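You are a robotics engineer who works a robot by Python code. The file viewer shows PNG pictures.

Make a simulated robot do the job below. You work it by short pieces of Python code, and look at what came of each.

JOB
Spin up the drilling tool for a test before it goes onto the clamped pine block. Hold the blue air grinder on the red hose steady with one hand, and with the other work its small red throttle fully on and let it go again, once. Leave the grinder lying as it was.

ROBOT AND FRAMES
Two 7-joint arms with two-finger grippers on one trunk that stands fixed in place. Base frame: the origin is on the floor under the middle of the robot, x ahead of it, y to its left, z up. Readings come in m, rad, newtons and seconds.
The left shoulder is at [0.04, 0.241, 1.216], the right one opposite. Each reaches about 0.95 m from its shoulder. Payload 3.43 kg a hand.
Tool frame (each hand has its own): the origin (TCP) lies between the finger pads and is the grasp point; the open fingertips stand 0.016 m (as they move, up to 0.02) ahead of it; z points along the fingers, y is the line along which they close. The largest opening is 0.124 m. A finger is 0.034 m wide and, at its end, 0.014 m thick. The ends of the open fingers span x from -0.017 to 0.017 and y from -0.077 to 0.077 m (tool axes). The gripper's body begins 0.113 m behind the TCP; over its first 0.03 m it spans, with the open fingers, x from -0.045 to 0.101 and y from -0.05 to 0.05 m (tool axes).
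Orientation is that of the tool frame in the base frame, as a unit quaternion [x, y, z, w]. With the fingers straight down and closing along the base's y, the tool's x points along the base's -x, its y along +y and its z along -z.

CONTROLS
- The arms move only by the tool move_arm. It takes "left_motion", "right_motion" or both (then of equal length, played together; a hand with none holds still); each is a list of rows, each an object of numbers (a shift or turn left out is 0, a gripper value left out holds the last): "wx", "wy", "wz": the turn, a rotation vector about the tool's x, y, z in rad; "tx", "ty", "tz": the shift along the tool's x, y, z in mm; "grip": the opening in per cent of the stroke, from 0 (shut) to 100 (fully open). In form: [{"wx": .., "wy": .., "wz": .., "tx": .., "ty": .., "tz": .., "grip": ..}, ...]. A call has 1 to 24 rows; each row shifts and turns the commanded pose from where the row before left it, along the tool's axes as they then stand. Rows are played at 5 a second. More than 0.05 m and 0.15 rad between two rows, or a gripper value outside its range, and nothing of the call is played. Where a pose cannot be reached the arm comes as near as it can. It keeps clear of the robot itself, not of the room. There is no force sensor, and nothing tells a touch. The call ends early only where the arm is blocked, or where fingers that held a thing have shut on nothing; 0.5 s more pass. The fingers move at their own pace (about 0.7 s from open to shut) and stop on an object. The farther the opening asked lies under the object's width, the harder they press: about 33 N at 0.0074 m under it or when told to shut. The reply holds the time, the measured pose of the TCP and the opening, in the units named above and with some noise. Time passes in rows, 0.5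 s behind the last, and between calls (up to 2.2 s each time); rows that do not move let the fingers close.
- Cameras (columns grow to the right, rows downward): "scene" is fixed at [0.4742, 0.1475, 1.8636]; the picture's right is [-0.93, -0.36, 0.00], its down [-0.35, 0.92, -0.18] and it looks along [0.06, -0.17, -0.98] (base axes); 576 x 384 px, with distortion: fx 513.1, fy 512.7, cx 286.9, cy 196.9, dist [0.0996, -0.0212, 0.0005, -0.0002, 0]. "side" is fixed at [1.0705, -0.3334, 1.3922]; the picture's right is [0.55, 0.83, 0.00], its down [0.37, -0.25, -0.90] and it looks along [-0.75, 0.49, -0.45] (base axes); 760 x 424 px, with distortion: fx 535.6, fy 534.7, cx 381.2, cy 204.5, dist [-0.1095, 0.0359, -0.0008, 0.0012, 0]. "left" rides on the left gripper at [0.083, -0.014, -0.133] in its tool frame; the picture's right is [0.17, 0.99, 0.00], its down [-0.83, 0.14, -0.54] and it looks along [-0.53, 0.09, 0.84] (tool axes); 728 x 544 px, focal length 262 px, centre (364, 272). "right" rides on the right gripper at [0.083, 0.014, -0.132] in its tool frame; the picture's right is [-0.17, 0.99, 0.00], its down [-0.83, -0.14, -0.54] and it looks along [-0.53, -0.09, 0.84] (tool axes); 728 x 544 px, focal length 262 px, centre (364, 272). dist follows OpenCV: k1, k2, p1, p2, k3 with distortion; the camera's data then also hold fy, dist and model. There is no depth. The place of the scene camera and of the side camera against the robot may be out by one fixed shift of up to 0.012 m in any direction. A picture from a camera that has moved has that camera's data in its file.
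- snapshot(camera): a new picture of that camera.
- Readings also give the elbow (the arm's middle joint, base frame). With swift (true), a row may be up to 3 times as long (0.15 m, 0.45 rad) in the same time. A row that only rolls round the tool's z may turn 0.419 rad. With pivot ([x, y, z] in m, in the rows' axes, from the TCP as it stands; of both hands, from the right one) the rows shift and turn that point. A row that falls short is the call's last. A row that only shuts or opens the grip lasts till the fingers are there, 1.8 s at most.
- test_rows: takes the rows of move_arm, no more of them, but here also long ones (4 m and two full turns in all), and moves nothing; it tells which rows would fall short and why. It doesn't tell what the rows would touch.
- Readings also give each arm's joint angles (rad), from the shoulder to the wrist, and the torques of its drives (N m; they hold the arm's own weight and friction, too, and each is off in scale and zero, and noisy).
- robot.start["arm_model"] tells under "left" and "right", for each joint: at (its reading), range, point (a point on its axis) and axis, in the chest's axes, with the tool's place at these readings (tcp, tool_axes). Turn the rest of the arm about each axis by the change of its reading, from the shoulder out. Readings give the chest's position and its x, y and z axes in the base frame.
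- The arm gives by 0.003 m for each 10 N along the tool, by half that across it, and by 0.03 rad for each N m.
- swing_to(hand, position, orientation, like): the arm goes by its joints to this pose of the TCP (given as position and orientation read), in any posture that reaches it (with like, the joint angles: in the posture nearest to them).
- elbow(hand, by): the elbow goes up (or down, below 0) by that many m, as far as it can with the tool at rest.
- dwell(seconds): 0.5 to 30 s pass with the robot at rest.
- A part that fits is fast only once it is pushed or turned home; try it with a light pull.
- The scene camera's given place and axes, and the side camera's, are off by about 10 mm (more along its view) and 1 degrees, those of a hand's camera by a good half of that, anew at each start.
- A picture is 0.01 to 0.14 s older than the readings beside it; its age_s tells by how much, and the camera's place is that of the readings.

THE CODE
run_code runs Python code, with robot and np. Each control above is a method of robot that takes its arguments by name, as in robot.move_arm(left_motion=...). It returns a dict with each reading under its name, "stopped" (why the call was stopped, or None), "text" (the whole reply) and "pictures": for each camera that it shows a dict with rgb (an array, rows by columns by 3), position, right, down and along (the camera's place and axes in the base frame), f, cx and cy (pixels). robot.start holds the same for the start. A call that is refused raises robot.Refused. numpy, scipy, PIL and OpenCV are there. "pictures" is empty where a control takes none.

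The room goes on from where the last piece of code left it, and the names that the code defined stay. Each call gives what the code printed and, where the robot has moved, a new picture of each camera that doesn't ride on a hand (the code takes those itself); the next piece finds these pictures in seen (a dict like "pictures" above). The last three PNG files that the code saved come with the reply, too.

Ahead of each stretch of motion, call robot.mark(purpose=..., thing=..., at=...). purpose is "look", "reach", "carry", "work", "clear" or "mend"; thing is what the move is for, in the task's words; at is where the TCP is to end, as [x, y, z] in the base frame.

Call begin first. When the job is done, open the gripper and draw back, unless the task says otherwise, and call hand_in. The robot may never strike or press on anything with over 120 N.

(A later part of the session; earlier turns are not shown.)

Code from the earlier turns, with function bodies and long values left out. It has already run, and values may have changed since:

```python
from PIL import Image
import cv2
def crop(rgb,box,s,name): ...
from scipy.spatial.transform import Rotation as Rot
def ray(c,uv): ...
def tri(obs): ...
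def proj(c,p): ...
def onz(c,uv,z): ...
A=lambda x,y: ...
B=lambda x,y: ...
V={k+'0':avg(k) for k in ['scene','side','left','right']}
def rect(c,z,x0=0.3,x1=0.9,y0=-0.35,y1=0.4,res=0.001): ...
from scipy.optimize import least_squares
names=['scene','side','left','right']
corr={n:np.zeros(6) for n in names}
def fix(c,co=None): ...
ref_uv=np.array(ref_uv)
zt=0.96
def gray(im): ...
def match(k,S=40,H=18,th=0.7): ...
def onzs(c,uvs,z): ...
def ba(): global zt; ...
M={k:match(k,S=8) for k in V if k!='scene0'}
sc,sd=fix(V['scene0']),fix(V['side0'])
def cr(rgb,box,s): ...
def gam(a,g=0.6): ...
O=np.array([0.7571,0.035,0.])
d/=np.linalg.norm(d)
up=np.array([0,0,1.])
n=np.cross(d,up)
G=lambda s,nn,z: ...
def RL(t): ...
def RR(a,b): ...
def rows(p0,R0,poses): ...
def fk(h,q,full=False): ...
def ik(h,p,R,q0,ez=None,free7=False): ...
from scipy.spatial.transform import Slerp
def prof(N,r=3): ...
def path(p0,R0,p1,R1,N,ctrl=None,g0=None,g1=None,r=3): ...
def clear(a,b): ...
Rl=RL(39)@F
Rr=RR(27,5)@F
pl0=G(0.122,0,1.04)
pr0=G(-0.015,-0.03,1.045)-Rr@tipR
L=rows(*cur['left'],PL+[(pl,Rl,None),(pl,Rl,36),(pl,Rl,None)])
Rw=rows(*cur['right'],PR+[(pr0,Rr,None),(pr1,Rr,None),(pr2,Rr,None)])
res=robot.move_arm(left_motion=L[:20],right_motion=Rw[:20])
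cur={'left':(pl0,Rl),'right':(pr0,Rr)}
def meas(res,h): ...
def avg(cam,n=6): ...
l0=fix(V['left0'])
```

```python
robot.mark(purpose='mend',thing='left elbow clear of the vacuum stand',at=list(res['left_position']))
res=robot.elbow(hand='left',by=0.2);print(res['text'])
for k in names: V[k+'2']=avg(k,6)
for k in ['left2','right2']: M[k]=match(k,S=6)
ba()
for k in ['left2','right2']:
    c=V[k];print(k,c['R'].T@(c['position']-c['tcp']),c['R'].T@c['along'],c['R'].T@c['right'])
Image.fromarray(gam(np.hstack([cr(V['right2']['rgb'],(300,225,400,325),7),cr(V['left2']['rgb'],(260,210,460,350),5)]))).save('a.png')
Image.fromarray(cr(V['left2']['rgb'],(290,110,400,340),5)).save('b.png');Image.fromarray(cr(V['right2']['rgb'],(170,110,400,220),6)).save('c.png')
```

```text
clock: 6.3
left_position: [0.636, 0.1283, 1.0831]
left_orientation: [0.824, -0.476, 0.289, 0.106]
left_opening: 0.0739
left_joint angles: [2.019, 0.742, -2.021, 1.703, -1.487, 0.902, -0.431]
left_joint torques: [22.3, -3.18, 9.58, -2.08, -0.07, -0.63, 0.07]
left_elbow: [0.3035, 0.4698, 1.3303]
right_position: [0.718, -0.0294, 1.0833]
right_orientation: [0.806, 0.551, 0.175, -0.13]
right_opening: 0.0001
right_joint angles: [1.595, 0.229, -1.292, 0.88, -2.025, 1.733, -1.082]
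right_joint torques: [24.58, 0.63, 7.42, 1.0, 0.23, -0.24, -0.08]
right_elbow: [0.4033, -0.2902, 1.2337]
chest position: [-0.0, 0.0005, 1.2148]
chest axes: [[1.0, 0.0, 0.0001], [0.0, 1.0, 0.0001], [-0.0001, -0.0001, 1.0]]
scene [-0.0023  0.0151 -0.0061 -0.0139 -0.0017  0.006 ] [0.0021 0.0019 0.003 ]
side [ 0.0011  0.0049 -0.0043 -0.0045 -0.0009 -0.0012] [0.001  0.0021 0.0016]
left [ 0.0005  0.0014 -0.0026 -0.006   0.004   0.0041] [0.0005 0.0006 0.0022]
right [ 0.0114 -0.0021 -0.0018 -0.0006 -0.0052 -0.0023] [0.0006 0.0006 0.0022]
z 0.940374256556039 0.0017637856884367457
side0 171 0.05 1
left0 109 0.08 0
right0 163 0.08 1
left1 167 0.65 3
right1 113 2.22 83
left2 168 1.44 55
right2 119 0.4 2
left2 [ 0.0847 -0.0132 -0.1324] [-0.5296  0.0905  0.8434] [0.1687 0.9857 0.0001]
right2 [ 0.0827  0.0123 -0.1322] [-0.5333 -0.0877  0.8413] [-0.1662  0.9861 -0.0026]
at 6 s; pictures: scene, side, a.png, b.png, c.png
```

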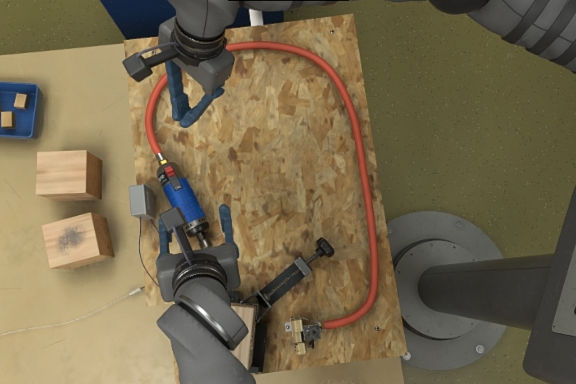

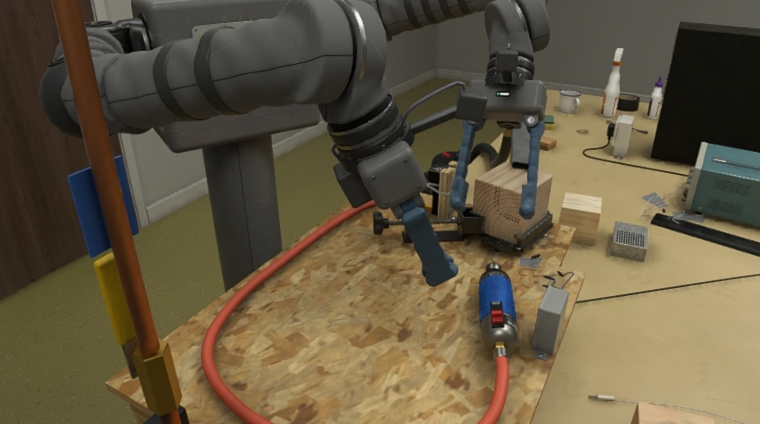

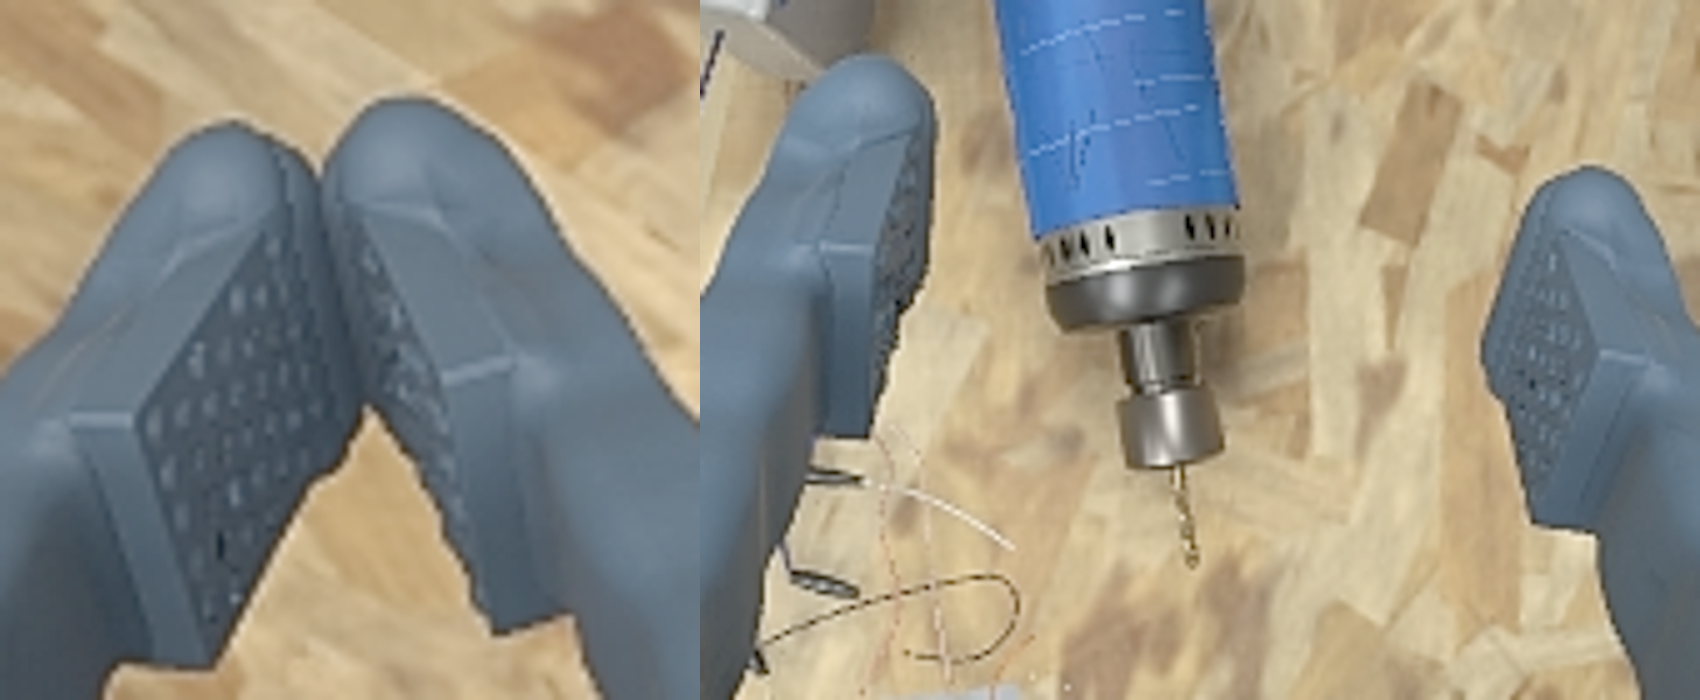

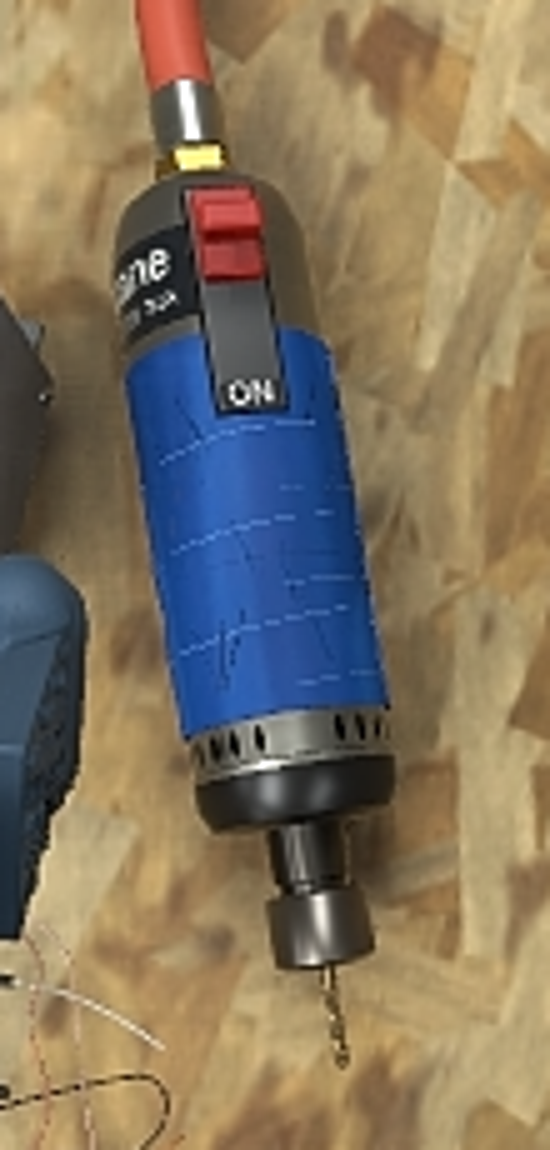

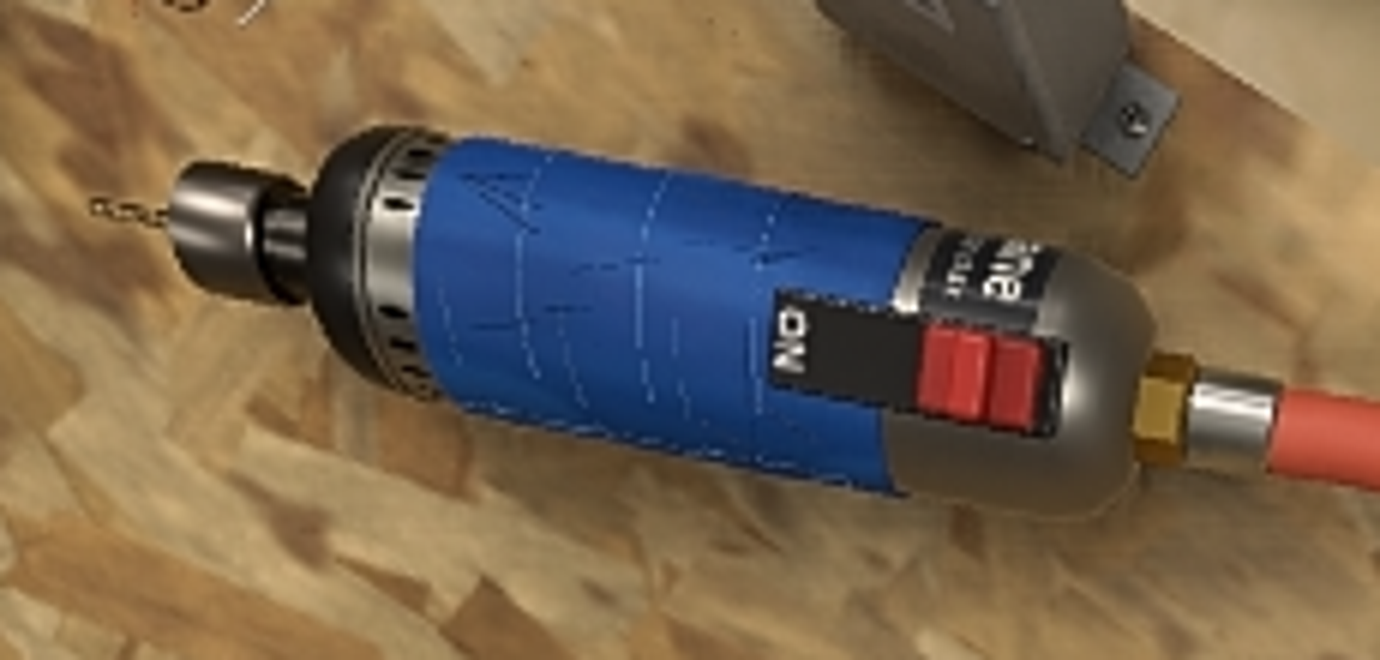

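```python
for k in V: V[k]['key']=k
pv={};ztip=0.012
def fixv(k,co=None,p=None):
    c=V[k];co=corr[c['name']] if co is None else co[c['name']];p=pv if p is None else p
    d_=fix(c,co)
    if k in p:
        Rr_=Rot.from_rotvec(p[k][3:]).as_matrix()
        d_['position']=c['tcp']+Rr_@(d_['position']-c['tcp'])+p[k][:3]
        for a in('right','down','along'): d_[a]=Rr_@d_[a]
        d_['tcp']=c['tcp']+p[k][:3];d_['R']=Rr_@c['R']
    return d_
# tool pose implied by the camera data (nominal mount)
mount={'left':(np.array([0.0835,-0.0139,-0.1328]),np.array([[0.166,0.986,0],[-0.831,0.140,-0.539],[-0.531,0.0895,0.8423]]).T),
       'right':(np.array([0.0833,0.0135,-0.132]),np.array([[-0.166,0.986,0],[-0.831,-0.140,-0.539],[-0.532,-0.0892,0.842]]).T)}
def settool(c):
    t,Rm=mount[c['name']];u,_,vt=np.linalg.svd(np.array([c['right'],c['down'],c['along']]).T@Rm.T);R=u@vt
    c['R']=R;c['tcp']=c['position']-R@t
for k in V:
    if V[k]['name'] in mount: settool(V[k])
C=lambda x0,y0,s,x,y:np.array([x0+x/s-.5,y0+y/s-.5])
tipobs=[('right2','right2',(0.0103,-0.0075),C(300,225,7,232,202)),('right2','right2',(0.0103,0.0075),C(300,225,7,407,178)),
 ('side0','right1',(-0.0103,0.0075),C(410,230,10,240,510)),('side0','right1',(0.0103,0.0075),C(410,230,10,432,410)),
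 ('left2','left2',(0.0103,-0.0442),C(260,210,5,172,112)),('left2','left2',(0.0103,0.0442),C(260,210,5,890,222))]
def ba2():
    global zt,ztip
    hk=[k for k in M if V[k]['name'] in mount]
    def unpack(x): return {n_:x[6*i:6*i+6] for i,n_ in enumerate(names)},x[24],x[25],{k:x[26+6*i:32+6*i] for i,k in enumerate(hk)}
    def res_(x,pr=False):
        co,z,zp,p=unpack(x);pts=onzs(fixv('scene0',co,p),ref_uv,z);r=[]
        for k,m in M.items():
            e=(proj(fixv(k,co,p),pts[[i for i,_ in m]])-np.array([u for _,u in m]))
            if pr: print(k,len(m),np.median(np.linalg.norm(e,axis=1)).round(2),p.get(k))
            e=e.ravel()/0.4;r.append(np.sign(e)*np.sqrt(np.log1p(e**2)))
        for kc,kh,xy,uv in tipobs:
            h=fixv(kh,co,p);e=proj(fixv(kc,co,p),h['tcp']+h['R']@np.r_[xy,zp])[0]-uv;r.append(e/1.0)
            if pr:print(kc,e)
        for n_ in names: r.append(co[n_]/([0.009,0.009,0.013,.012,.012,.012] if n_ in('scene','side') else [0.005,0.005,0.006,.006,.006,.006]))
        for k in hk: r.append(p[k]/[.0008,.0008,.0008,.003,.003,.003])
        r.append([(zp-0.012)/0.001])
        return np.concatenate(r)
    x0=np.r_[np.concatenate([corr[n_] for n_ in names]),zt,ztip,np.concatenate([pv.get(k,np.zeros(6)) for k in hk])]
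    s=least_squares(res_,x0,x_scale=0.01);co,zt,ztip,p=unpack(s.x);corr.update(co);pv.update(p);res_(s.x,True);print(corr,zt,ztip)
ba2()
toG=lambda p:np.array([(p-O)@d,(p-O)@n,p[2]])
l1,r1,l2,r2,sc,sd=[fixv(k) for k in['left1','right1','left2','right2','scene0','side0']]
La=lambda x,y:(l1,C(300,120,12,x,y));Ra=lambda x,y:(r1,C(280,140,12,x,y));Sd=lambda x,y:(sd,C(472,290,20,x,y))
Lb=lambda x,y:(l2,C(290,110,5,x,y));Rb=lambda x,y:(r2,C(170,110,6,x,y))
FE={}
for nm,ob in [('O',[La(455,820),Ra(235,328)]),('N',[La(513,817),Ra(228,400)]),('track front +n',[La(408,862),Ra(200,265),Sd(600,228)]),('track front -n',[La(570,856),Ra(188,455),Sd(365,235)]),
 ('ridge top',[La(435,395),Ra(588,425),Sd(495,445)]),('ridge rear top +n',[La(366,368),Ra(625,345),Sd(603,470)]),('ridge rear top -n',[La(497,362),Ra(612,508),Sd(390,482)]),
 ('base rear top',[La(412,330),Ra(718,442),Sd(510,612)]),('base front top',[La(443,540),Ra(497,412)]),('track rear',[Ra(768,450),Sd(518,722)]),
 ('bit tip',[Lb(342,1068),Rb(92,207)]),('ferrule',[Lb(185,112),Rb(1232,420)]),('chuck',[Lb(322,928),Rb(222,232)])]:
    p,e=tri(ob);FE[nm]=p;print(nm,p,toG(p),e)
# cylinder fit from silhouettes
sil=[Lb(127,400),Lb(153,560),Lb(181,725),Lb(338,370),Lb(362,530),Lb(388,700),Rb(480,138),Rb(700,178),Rb(920,219),Rb(470,411),Rb(700,456),Rb(890,493),(sd,B(273,380)),(sd,B(278,540)),(sd,B(508,380)),(sd,B(532,540))]
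def f(x):
    a=G(0.04,x[0],x[1]);b=G(0.125,x[2],x[3]);u=(b-a)/np.linalg.norm(b-a);o_=[]
    for c,uv in sil:
        o,v=ray(c,uv);w=np.cross(u,v);o_.append(abs((o-a)@w)/np.linalg.norm(w)-x[4])
    return o_
s=least_squares(f,[0,.962,0,.962,.022]);print(s.x,s.fun)
```

```text
side0 171 0.04 None
left0 109 0.06 [-0.0008 -0.0001 -0.0001  0.0006 -0.0004  0.0002]
right0 163 0.03 [ 0.0007  0.0006 -0.     -0.0008 -0.0021  0.004 ]
left1 167 0.04 [-0.0007 -0.0014 -0.0003 -0.0006  0.0017 -0.0006]
right1 113 0.09 [ 0.0014 -0.0004  0.0001  0.0036  0.0001 -0.008 ]
left2 168 0.07 [-0.0001  0.0009  0.0003  0.0005 -0.0002 -0.0009]
right2 119 0.11 [-0.0006  0.0003  0.0002 -0.0002  0.0015  0.0033]
right2 [-0.1795  0.153 ]
right2 [-1.0246 -0.0501]
side0 [ 1.0509 -0.3695]
side0 [-0.3262  0.5646]
left2 [-0.0371  0.7142]
left2 [-1.021  -0.0838]
{'scene': array([-0.0029,  0.0131,  0.001 , -0.0167, -0.0019,  0.0051]), 'side': array([ 0.0028,  0.0076,  0.001 , -0.0046, -0.0021, -0.0014]), 'left': array([-0.0013,  0.0013,  0.0019, -0.0062,  0.0058,  0.0034]), 'right': array([ 0.0116, -0.0023,  0.0022,  0.0023, -0.0059, -0.0003])} 0.9381189977042106 0.011825847560040195
O [0.7109 0.0779 0.9841] [0.063  0.0021 0.9841] [0.0002, 0.0002]
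N [0.7075 0.0742 0.983 ] [ 0.0631 -0.0029  0.983 ] [0.0, 0.0]
track front +n [0.7115 0.0833 0.9846] [0.0661 0.0066 0.9846] [0.0004, 0.0002, 0.0005]
track front -n [0.7022 0.0733 0.982 ] [ 0.0666 -0.0072  0.982 ] [0.0002, 0.0005, 0.0003]
ridge top [0.7316 0.0542 0.9933] [ 0.0318 -0.0022  0.9933] [0.0003, 0.0002, 0.0002]
ridge rear top +n [0.7372 0.0569 0.9942] [0.0294 0.0034 0.9942] [0.0009, 0.0004, 0.0006]
ridge rear top -n [0.7298 0.0483 0.992 ] [ 0.0293 -0.0078  0.992 ] [0.0001, 0.0003, 0.0003]
base rear top [0.7389 0.0494 0.9879] [ 0.0232 -0.0011  0.9879] [0.0004, 0.0004, 0.0002]
base front top [0.7258 0.0608 0.9865] [ 0.0406 -0.001   0.9865] [0.0, 0.0]
track rear [0.742  0.0482 0.9826] [0.02   0.     0.9826] [0.0002, 0.0002]
bit tip [0.6088 0.17   0.9592] [0.2005 0.0046 0.9592] [0.0002, 0.0002]
ferrule [0.7642 0.0338 0.9667] [-0.0062  0.0038  0.9667] [0.0004, 0.0004]
chuck [0.6306 0.1494 0.9665] [0.1705 0.0034 0.9665] [0.0005, 0.0005]
[0.0036 0.9646 0.0045 0.9595 0.0222] [ 0.0005  0.0004  0.      0.0005  0.0003  0.0001 -0.0001 -0.0002 -0.0005
 -0.0001 -0.0003 -0.0004 -0.0001  0.     -0.0002  0.0001]
at 6 s; pictures: none, as the robot has not moved
```

```python
for h in cur:
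    ps=[V[h+'1']['tcp'],V[h+'2']['tcp'],meas(res,h)[0]];Rs=[V[h+'1']['R'],V[h+'2']['R'],meas(res,h)[1]]
    print(h,np.array(ps));cur[h]=(np.mean(ps,0),Rot.from_matrix(Rs).mean().as_matrix())
tipR=np.array([-0.0103,-0.0075,0.012])
pl=G(0.105,0.0042,0.966);pr1=G(0.009,-0.004,0.998)-Rr@tipR
def path2(p0,R0,p1,R1,N,c,g=None,k=1.6,r=3):
    S=Slerp([0,1],Rot.from_matrix([R0,R1]))
    return [((1-t)**2*p0+2*t*(1-t)*c+t*t*p1,S(min(1,1-max(0,1-t*1.25)**k)).as_matrix(),g) for t in prof(N,r)]
PL=path2(*cur['left'],pl,Rl,8,G(0.112,0.0042,1.03),g=54)
PR=path2(*cur['right'],pr1,Rr,8,pr1+0.04*up-0.025*d-0.008*n)
print([toG(p[0]) for p in PL],[round(clear(a,b),3) for a,b in zip(PL,PR)])
L=rows(*cur['left'],PL);Rw=rows(*cur['right'],PR)
tr=robot.test_rows(left_motion=L,right_motion=Rw);print(tr['text'])
if 'every row' in tr['text']:
    robot.mark(purpose='reach',thing='blue air grinder',at=pl.tolist())
    res=robot.move_arm(left_motion=L,right_motion=Rw);print(res['text'])
    cur={'left':(pl,Rl),'right':(pr1,Rr)}
    def err():
        for h in cur:
            p,R=meas(res,h);e=p-cur[h][0];print(h,'err s,n,z mm',(np.array([e@d,e@n,e[2]])*1000).round(1),Rot.from_matrix(cur[h][1].T@R).as_rotvec())
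    err()
    for k in names: V[k+'3']=avg(k,4)
    Image.fromarray(cr(V['left3']['rgb'],(0,0,728,544),2)).save('a.png');Image.fromarray(cr(V['right3']['rgb'],(0,0,728,544),2)).save('b.png')
    Image.fromarray(cr(V['side3']['rgb'],(440,240,600,390),7)).save('c.png')
```

```text
left [[0.6361 0.1289 1.0847]
 [0.6361 0.1265 1.0834]
 [0.636  0.1283 1.0831]]
right [[ 0.7164 -0.0282  1.083 ]
 [ 0.7168 -0.03    1.0833]
 [ 0.718  -0.0294  1.0833]]
[array([ 0.1479, -0.0078,  1.0777]), array([ 0.1398, -0.0051,  1.0655]), array([ 0.1291, -0.0018,  1.0468]), array([0.1203, 0.0008, 1.0274]), array([0.1134, 0.0027, 1.0075]), array([0.1083, 0.0038, 0.987 ]), array([0.1059, 0.0042, 0.9731]), array([0.105 , 0.0042, 0.966 ])] [np.float64(0.093), np.float64(0.09), np.float64(0.086), np.float64(0.084), np.float64(0.078), np.float64(0.068), np.float64(0.061), np.float64(0.057)]
every row is in reach
clock: 8.5
left_position: [0.6805, 0.1075, 0.9655]
left_orientation: [0.882, -0.331, 0.313, 0.119]
left_opening: 0.0674
left_joint angles: [1.819, 0.62, -2.11, 1.614, -1.754, 0.595, 0.194]
left_joint torques: [22.95, -1.66, 9.43, -0.54, -0.31, -0.64, 0.1]
left_elbow: [0.3498, 0.4316, 1.2775]
right_position: [0.7567, 0.0359, 1.0139]
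right_orientation: [0.879, 0.415, 0.194, -0.136]
right_opening: 0.0001
right_joint angles: [1.501, 0.017, -1.26, 0.621, -2.082, 1.506, -0.764]
right_joint torques: [24.14, 0.44, 5.12, 2.35, 0.22, -0.42, 0.0]
right_elbow: [0.4063, -0.2181, 1.1994]
left joints allow a turn about the tool's z of: [3.142, -2.967]
right joints allow a turn about the tool's z of: [3.84, -2.269]
chest position: [0.0001, 0.0006, 1.2148]
chest axes: [[1.0, 0.0, 0.0], [0.0, 1.0, 0.0], [0.0, 0.0, 1.0]]
left err s,n,z mm [ 0.4  0.3 -0.5] [-0.0044  0.0024  0.0011]
right err s,n,z mm [0.4 0.4 1.2] [ 0.003 -0.001 -0.005]
at 8 s; pictures: scene, side, a.png, b.png, c.png
```

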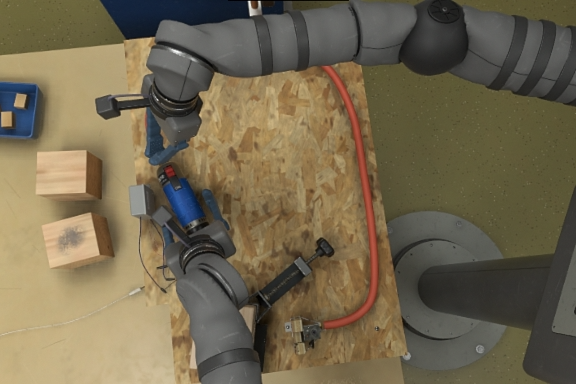

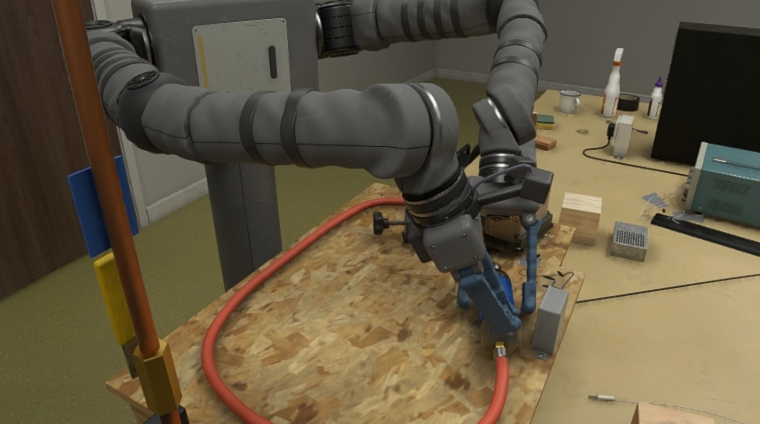

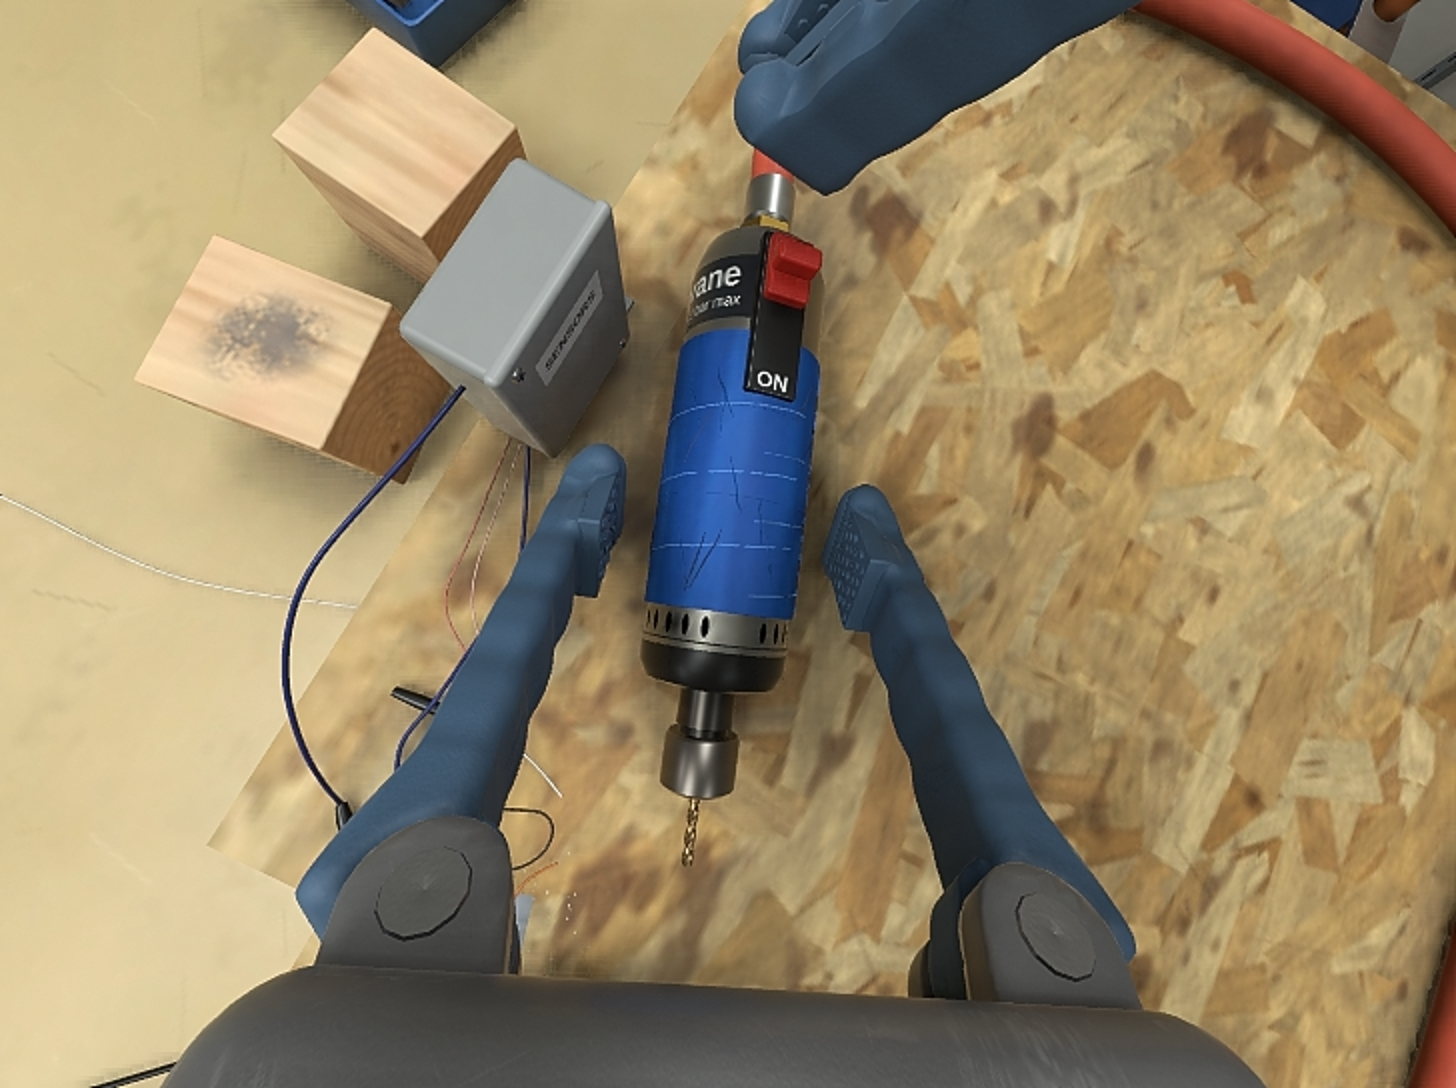

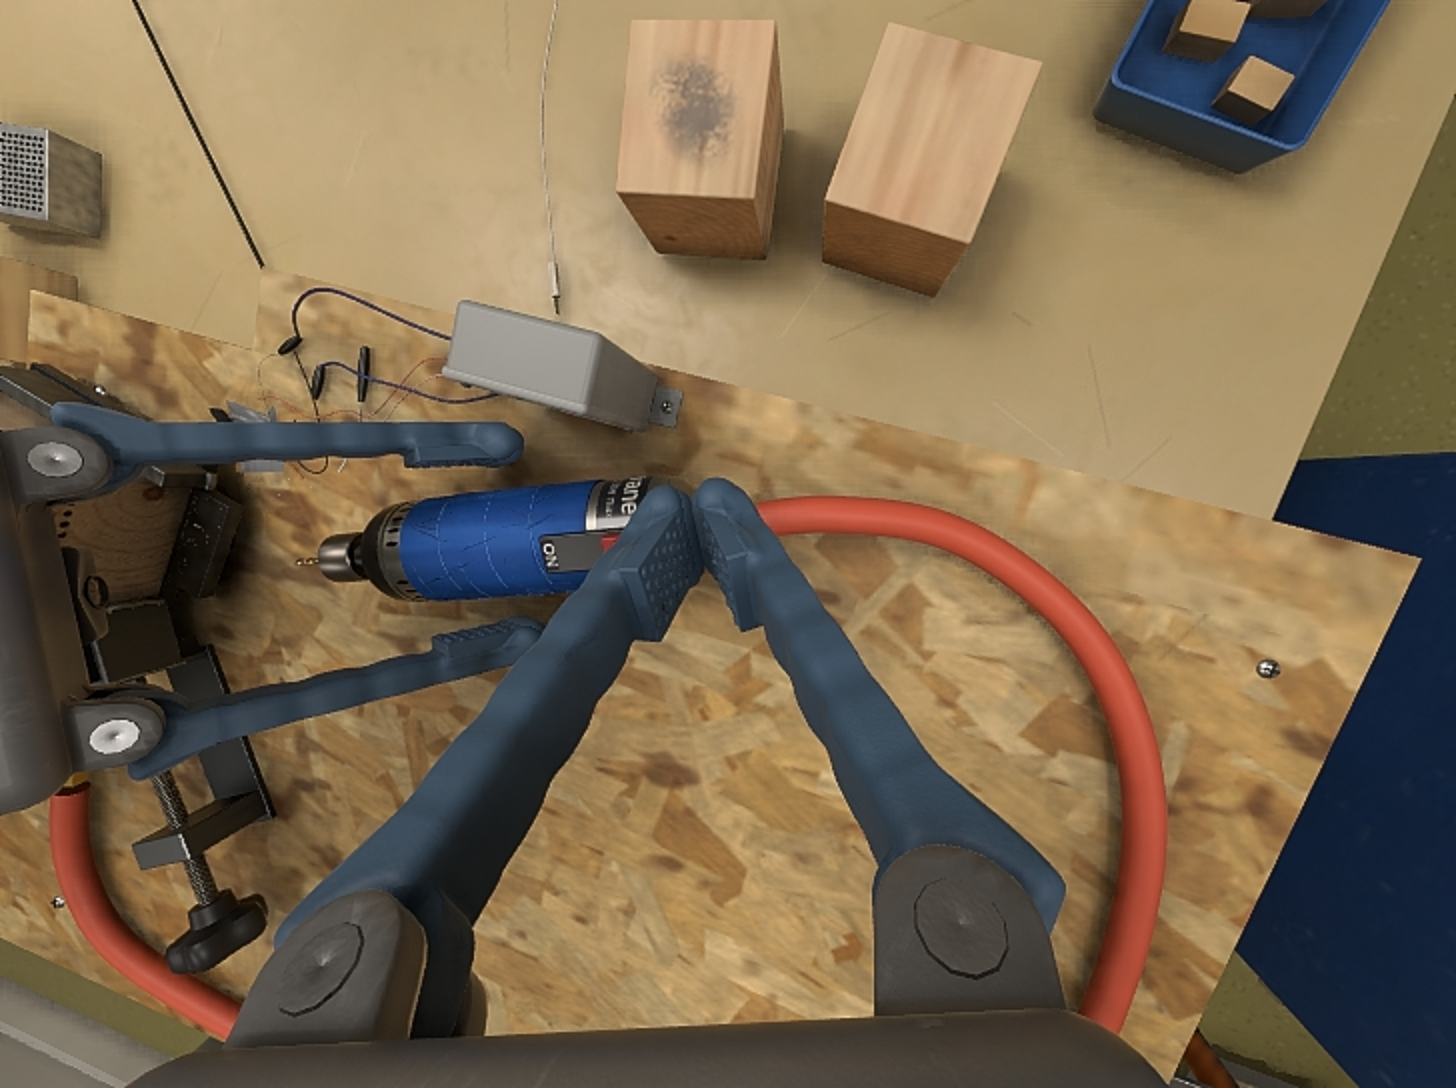

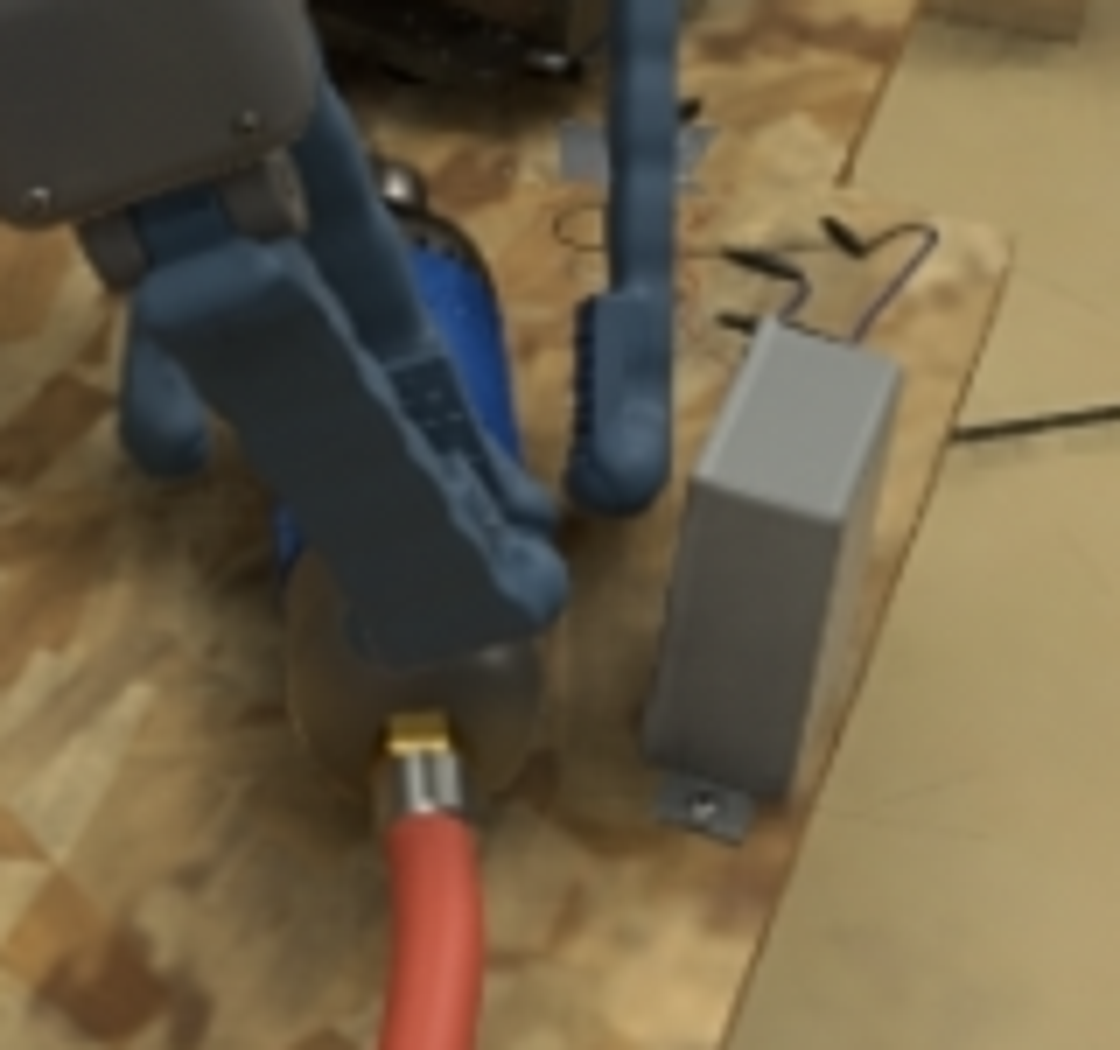

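```python
robot.mark(purpose='reach',thing='blue air grinder',at=pl.tolist())
res=robot.move_arm(left_motion=[{'grip':26}]);print(res['text']);err()
for k in names: V[k+'4']=avg(k,6)
for k in ['left3','right3','left4','right4']:
    settool(V[k]);M[k]=match(k,S=6)
ba2()
r4=fixv('right4')
def overlay(kc,box_,s,rh):
    c=fixv(kc);im=gam(cr(c['rgb'],box_,s),0.75).copy()
    T=lambda p:tuple(((proj(c,p)[0]+.5-box_[:2])*s).round().astype(int).tolist())
    for x in(-.0103,.0103):
        for y in(-.0075,.0075):
            p=rh['tcp']+rh['R']@np.array([x,y,ztip]);v=p-c['position'];v/=np.linalg.norm(v);e1=np.cross(v,[1,0,0]);e1/=np.linalg.norm(e1);e2=np.cross(v,e1)
            cv2.polylines(im,[np.array([T(p+0.007*(np.cos(a)*e1+np.sin(a)*e2)) for a in np.linspace(0,6.28,40)],np.int32)],True,(255,255,0),1)
    for p in FE.values(): cv2.circle(im,T(p),3,(0,255,0),-1)
    return im
print('sphere',toG(r4['tcp']+r4['R']@np.r_[tipR[:2],ztip]))
Image.fromarray(overlay('left4',(330,0,470,220),5,r4)).save('a.png')
Image.fromarray(np.hstack([overlay('side4',(465,280,545,360),9,r4),overlay('scene4',(130,130,210,210),9,r4)])).save('b.png')
Image.fromarray(overlay('right4',(190,200,400,340),6,r4)).save('c.png')
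```

```text
clock: 9.2
left_position: [0.6806, 0.1074, 0.9654]
left_orientation: [0.883, -0.33, 0.313, 0.119]
left_opening: 0.0438
left_joint angles: [1.819, 0.62, -2.11, 1.614, -1.754, 0.595, 0.194]
left_joint torques: [23.33, -0.52, 9.93, -0.65, -0.13, -0.49, 0.06]
left_elbow: [0.3498, 0.4316, 1.2775]
right_position: [0.7568, 0.0357, 1.0139]
right_orientation: [0.879, 0.415, 0.194, -0.136]
right_opening: 0.0001
right_joint angles: [1.501, 0.017, -1.258, 0.621, -2.082, 1.506, -0.764]
right_joint torques: [24.96, -0.56, 5.59, 2.3, 0.17, -0.28, -0.15]
right_elbow: [0.4063, -0.2181, 1.1994]
left joints allow a turn about the tool's z of: [3.142, -2.967]
chest position: [0.0001, 0.0006, 1.2148]
chest axes: [[1.0, 0.0, 0.0], [0.0, 1.0, 0.0], [0.0, 0.0, 1.0]]
left err s,n,z mm [ 0.2  0.3 -0.6] [-0.0035  0.002  -0.0013]
right err s,n,z mm [0.2 0.3 1.2] [ 0.003 -0.001 -0.005]
side0 171 0.04 None
left0 109 0.07 [-0.0008 -0.0001 -0.0001 -0.0001 -0.0007 -0.0006]
right0 163 0.03 [ 0.0006  0.0006 -0.0001 -0.0004 -0.0011  0.0026]
left1 167 0.04 [-0.0008 -0.0014 -0.0003 -0.0001  0.0007 -0.0008]
right1 113 0.09 [ 0.0018 -0.0006 -0.      0.0043 -0.0006 -0.0094]
left2 168 0.07 [-0.0002  0.0009  0.0003  0.001  -0.0012 -0.0011]
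right2 119 0.1 [-0.0002  0.0001  0.0001  0.0005  0.0007  0.002 ]
left3 139 0.15 [ 0.0005  0.0001  0.0004 -0.0009  0.0009 -0.    ]
right3 58 0.16 [-0.0007  0.0002  0.0001 -0.0009  0.0011  0.0026]
left4 140 0.14 [ 0.0002 -0.     -0.0003 -0.0017  0.0014  0.0006]
right4 60 0.16 [-0.0006  0.0001  0.     -0.0009  0.0011  0.0022]
right2 [-0.0113 -0.033 ]
right2 [-0.8393 -0.2046]
side0 [ 1.1983 -0.4753]
side0 [-0.185  0.46 ]
left2 [0.1065 0.9236]
left2 [-0.8141  0.1787]
{'scene': array([-0.0027,  0.0135,  0.001 , -0.0162, -0.0023,  0.0052]), 'side': array([ 0.0027,  0.0081,  0.0005, -0.0046, -0.002 , -0.0014]), 'left': array([-0.0016,  0.001 ,  0.0021, -0.0062,  0.0068,  0.0032]), 'right': array([ 0.0115, -0.0025,  0.0023,  0.0012, -0.0058, -0.0016])} 0.9377038177842988 0.01194090067677796
sphere [ 0.009  -0.0052  0.9985]
at 9 s; pictures: scene, side, a.png, b.png, c.png
```

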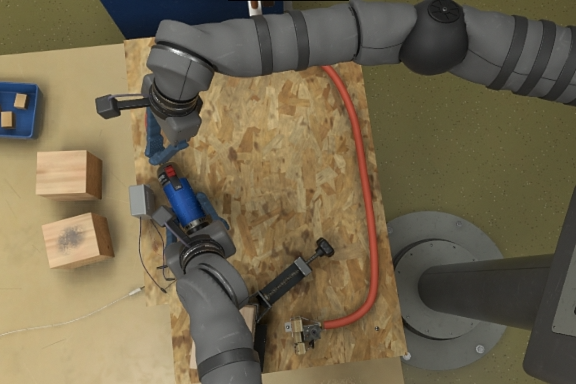

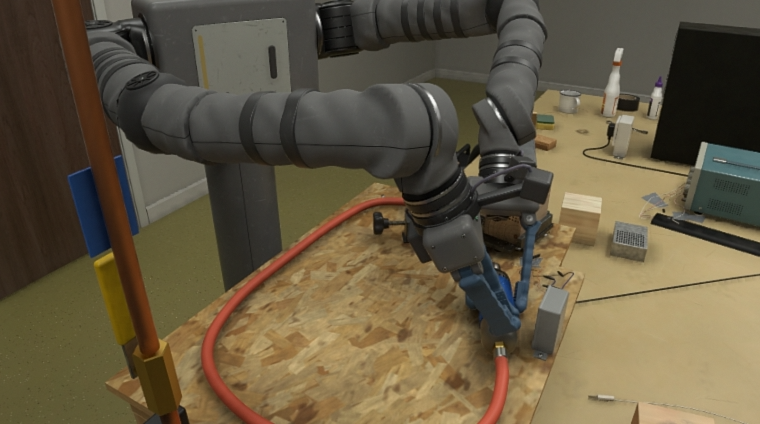

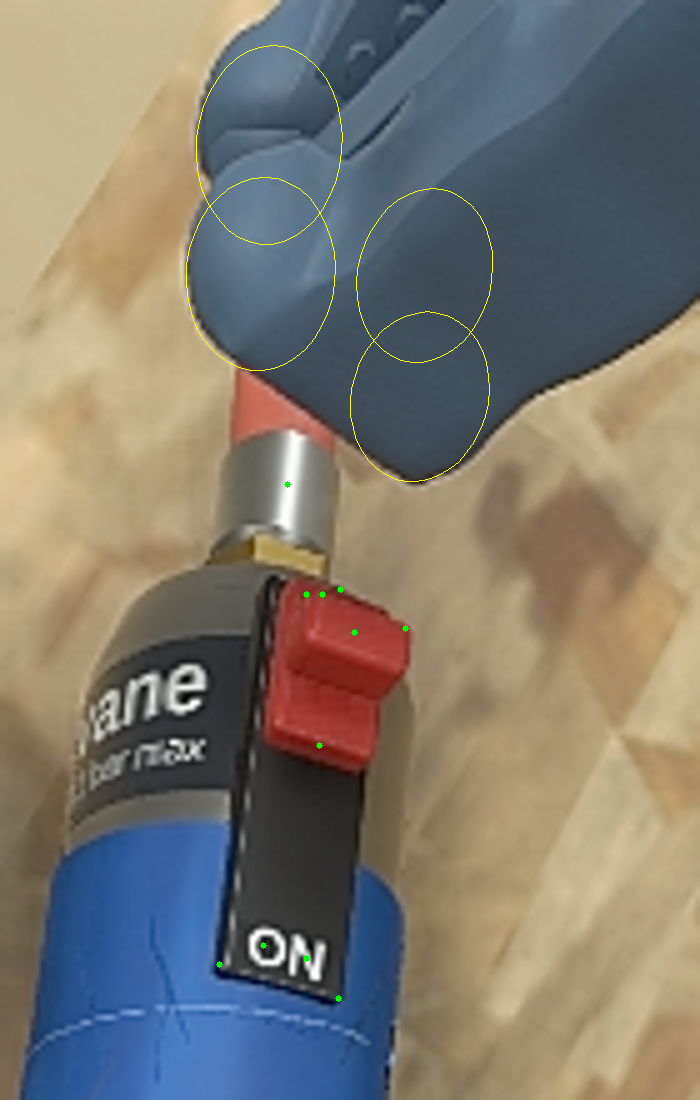

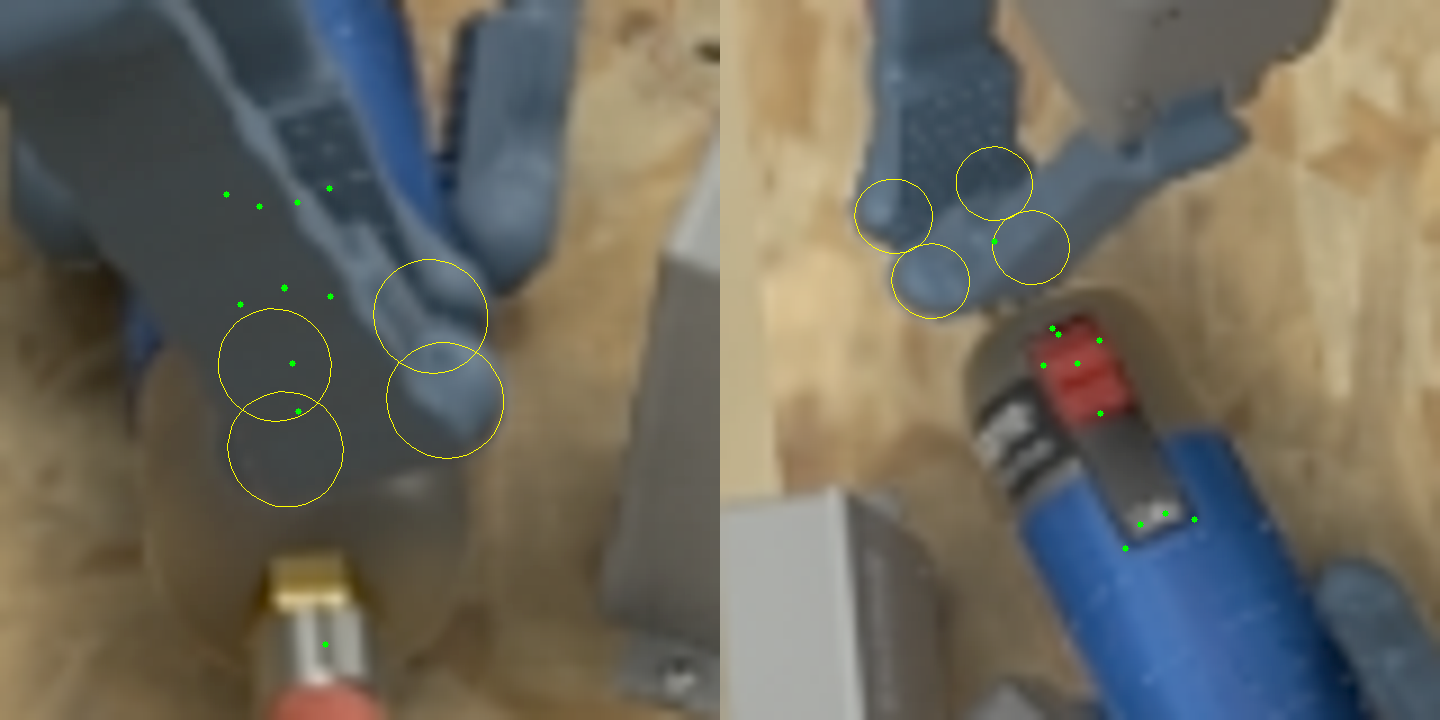

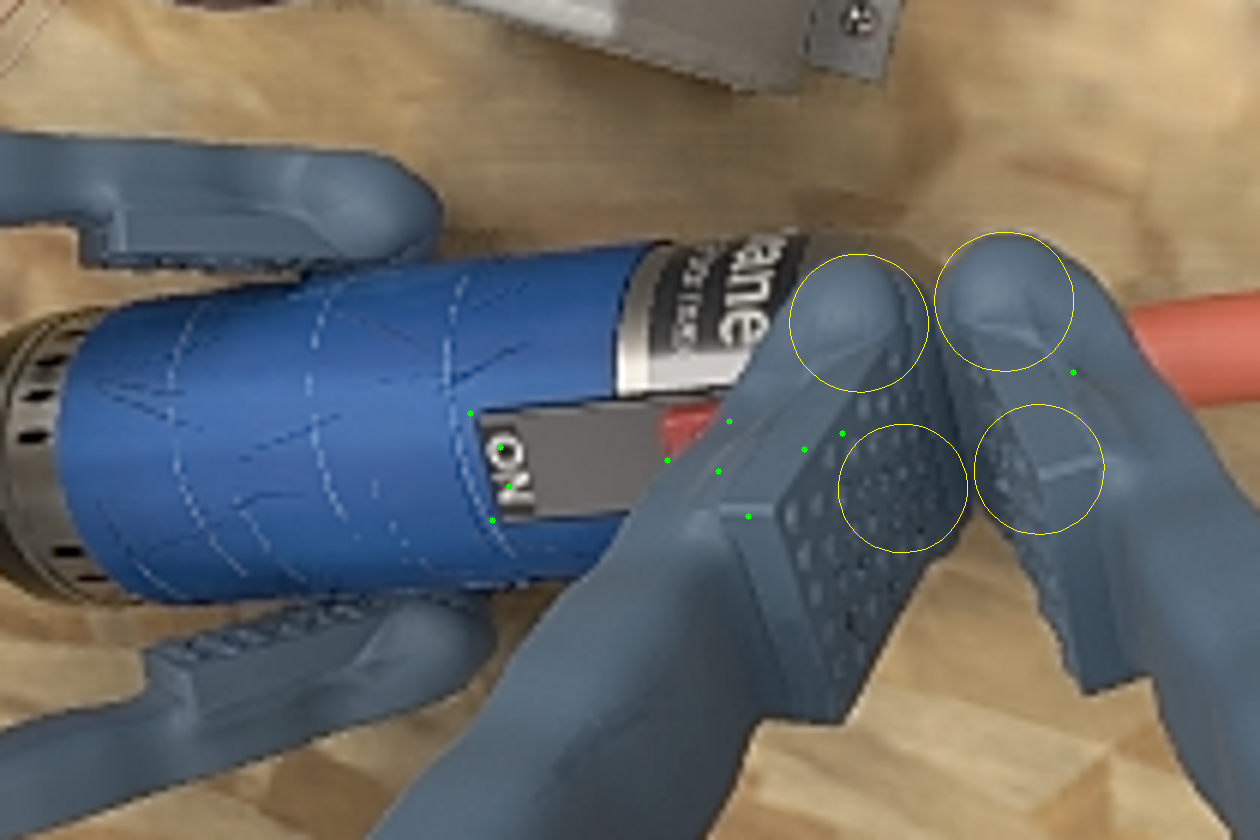

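```python
def push(steps):
    global res
    p,R=cur['right'];ps=[]
    for s_,n_,z_ in steps:
        p=p+(s_*d+n_*n+z_*up)/1000;ps.append((p,R,None))
    robot.mark(purpose='work',thing='small red throttle',at=p.tolist())
    res=robot.move_arm(right_motion=rows(*cur['right'],ps));cur['right']=(p,R);print(res['text']);err()
def look(i,prev):
    for k in names: V[k+i]=avg(k,4)
    Image.fromarray(gam(np.hstack([cr(V['left'+j]['rgb'],(335,60,455,230),5) for j in prev+[i]]),.75)).save('a.png')
    Image.fromarray(gam(np.vstack([cr(V['right'+j]['rgb'],(140,215,400,325),4) for j in prev+[i]]),.75)).save('b.png')
    Image.fromarray(gam(np.hstack([cr(V['left'+j]['rgb'],(310,320,400,450),6) for j in prev+[i]]),.75)).save('c.png')
push([(3,1,-3.5),(6,.5,-1.5),(6,0,0),(6,0,-.1),(5,0,-.1),(4,0,-.1)])
look('5',['4'])
```

```text
clock: 10.9
left_position: [0.6802, 0.1076, 0.9654]
left_orientation: [0.882, -0.331, 0.313, 0.118]
left_opening: 0.0438
left_joint angles: [1.819, 0.621, -2.11, 1.616, -1.754, 0.593, 0.192]
left_joint torques: [23.28, -0.91, 10.61, -1.09, -0.29, -0.88, 0.18]
left_elbow: [0.3462, 0.4311, 1.2753]
right_position: [0.7374, 0.0549, 1.0071]
right_orientation: [0.879, 0.414, 0.195, -0.134]
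right_opening: 0.0001
right_joint angles: [1.475, 0.056, -1.274, 0.782, -2.114, 1.492, -0.635]
right_joint torques: [23.01, -3.58, 6.57, 3.5, 1.25, 0.31, 0.0]
right_elbow: [0.4052, -0.2333, 1.1908]
right joints allow a turn about the tool's z of: [3.84, -2.443]
chest position: [0.0001, 0.0005, 1.2148]
chest axes: [[1.0, -0.0001, 0.0], [0.0001, 1.0, 0.0], [0.0, 0.0, 1.0]]
left err s,n,z mm [ 0.7  0.2 -0.6] [-0.0026  0.0017  0.0018]
right err s,n,z mm [-2.6  0.6 -0.3] [-0.0018 -0.0006 -0.0043]
at 13 s; pictures: scene, side, a.png, b.png, c.png
```

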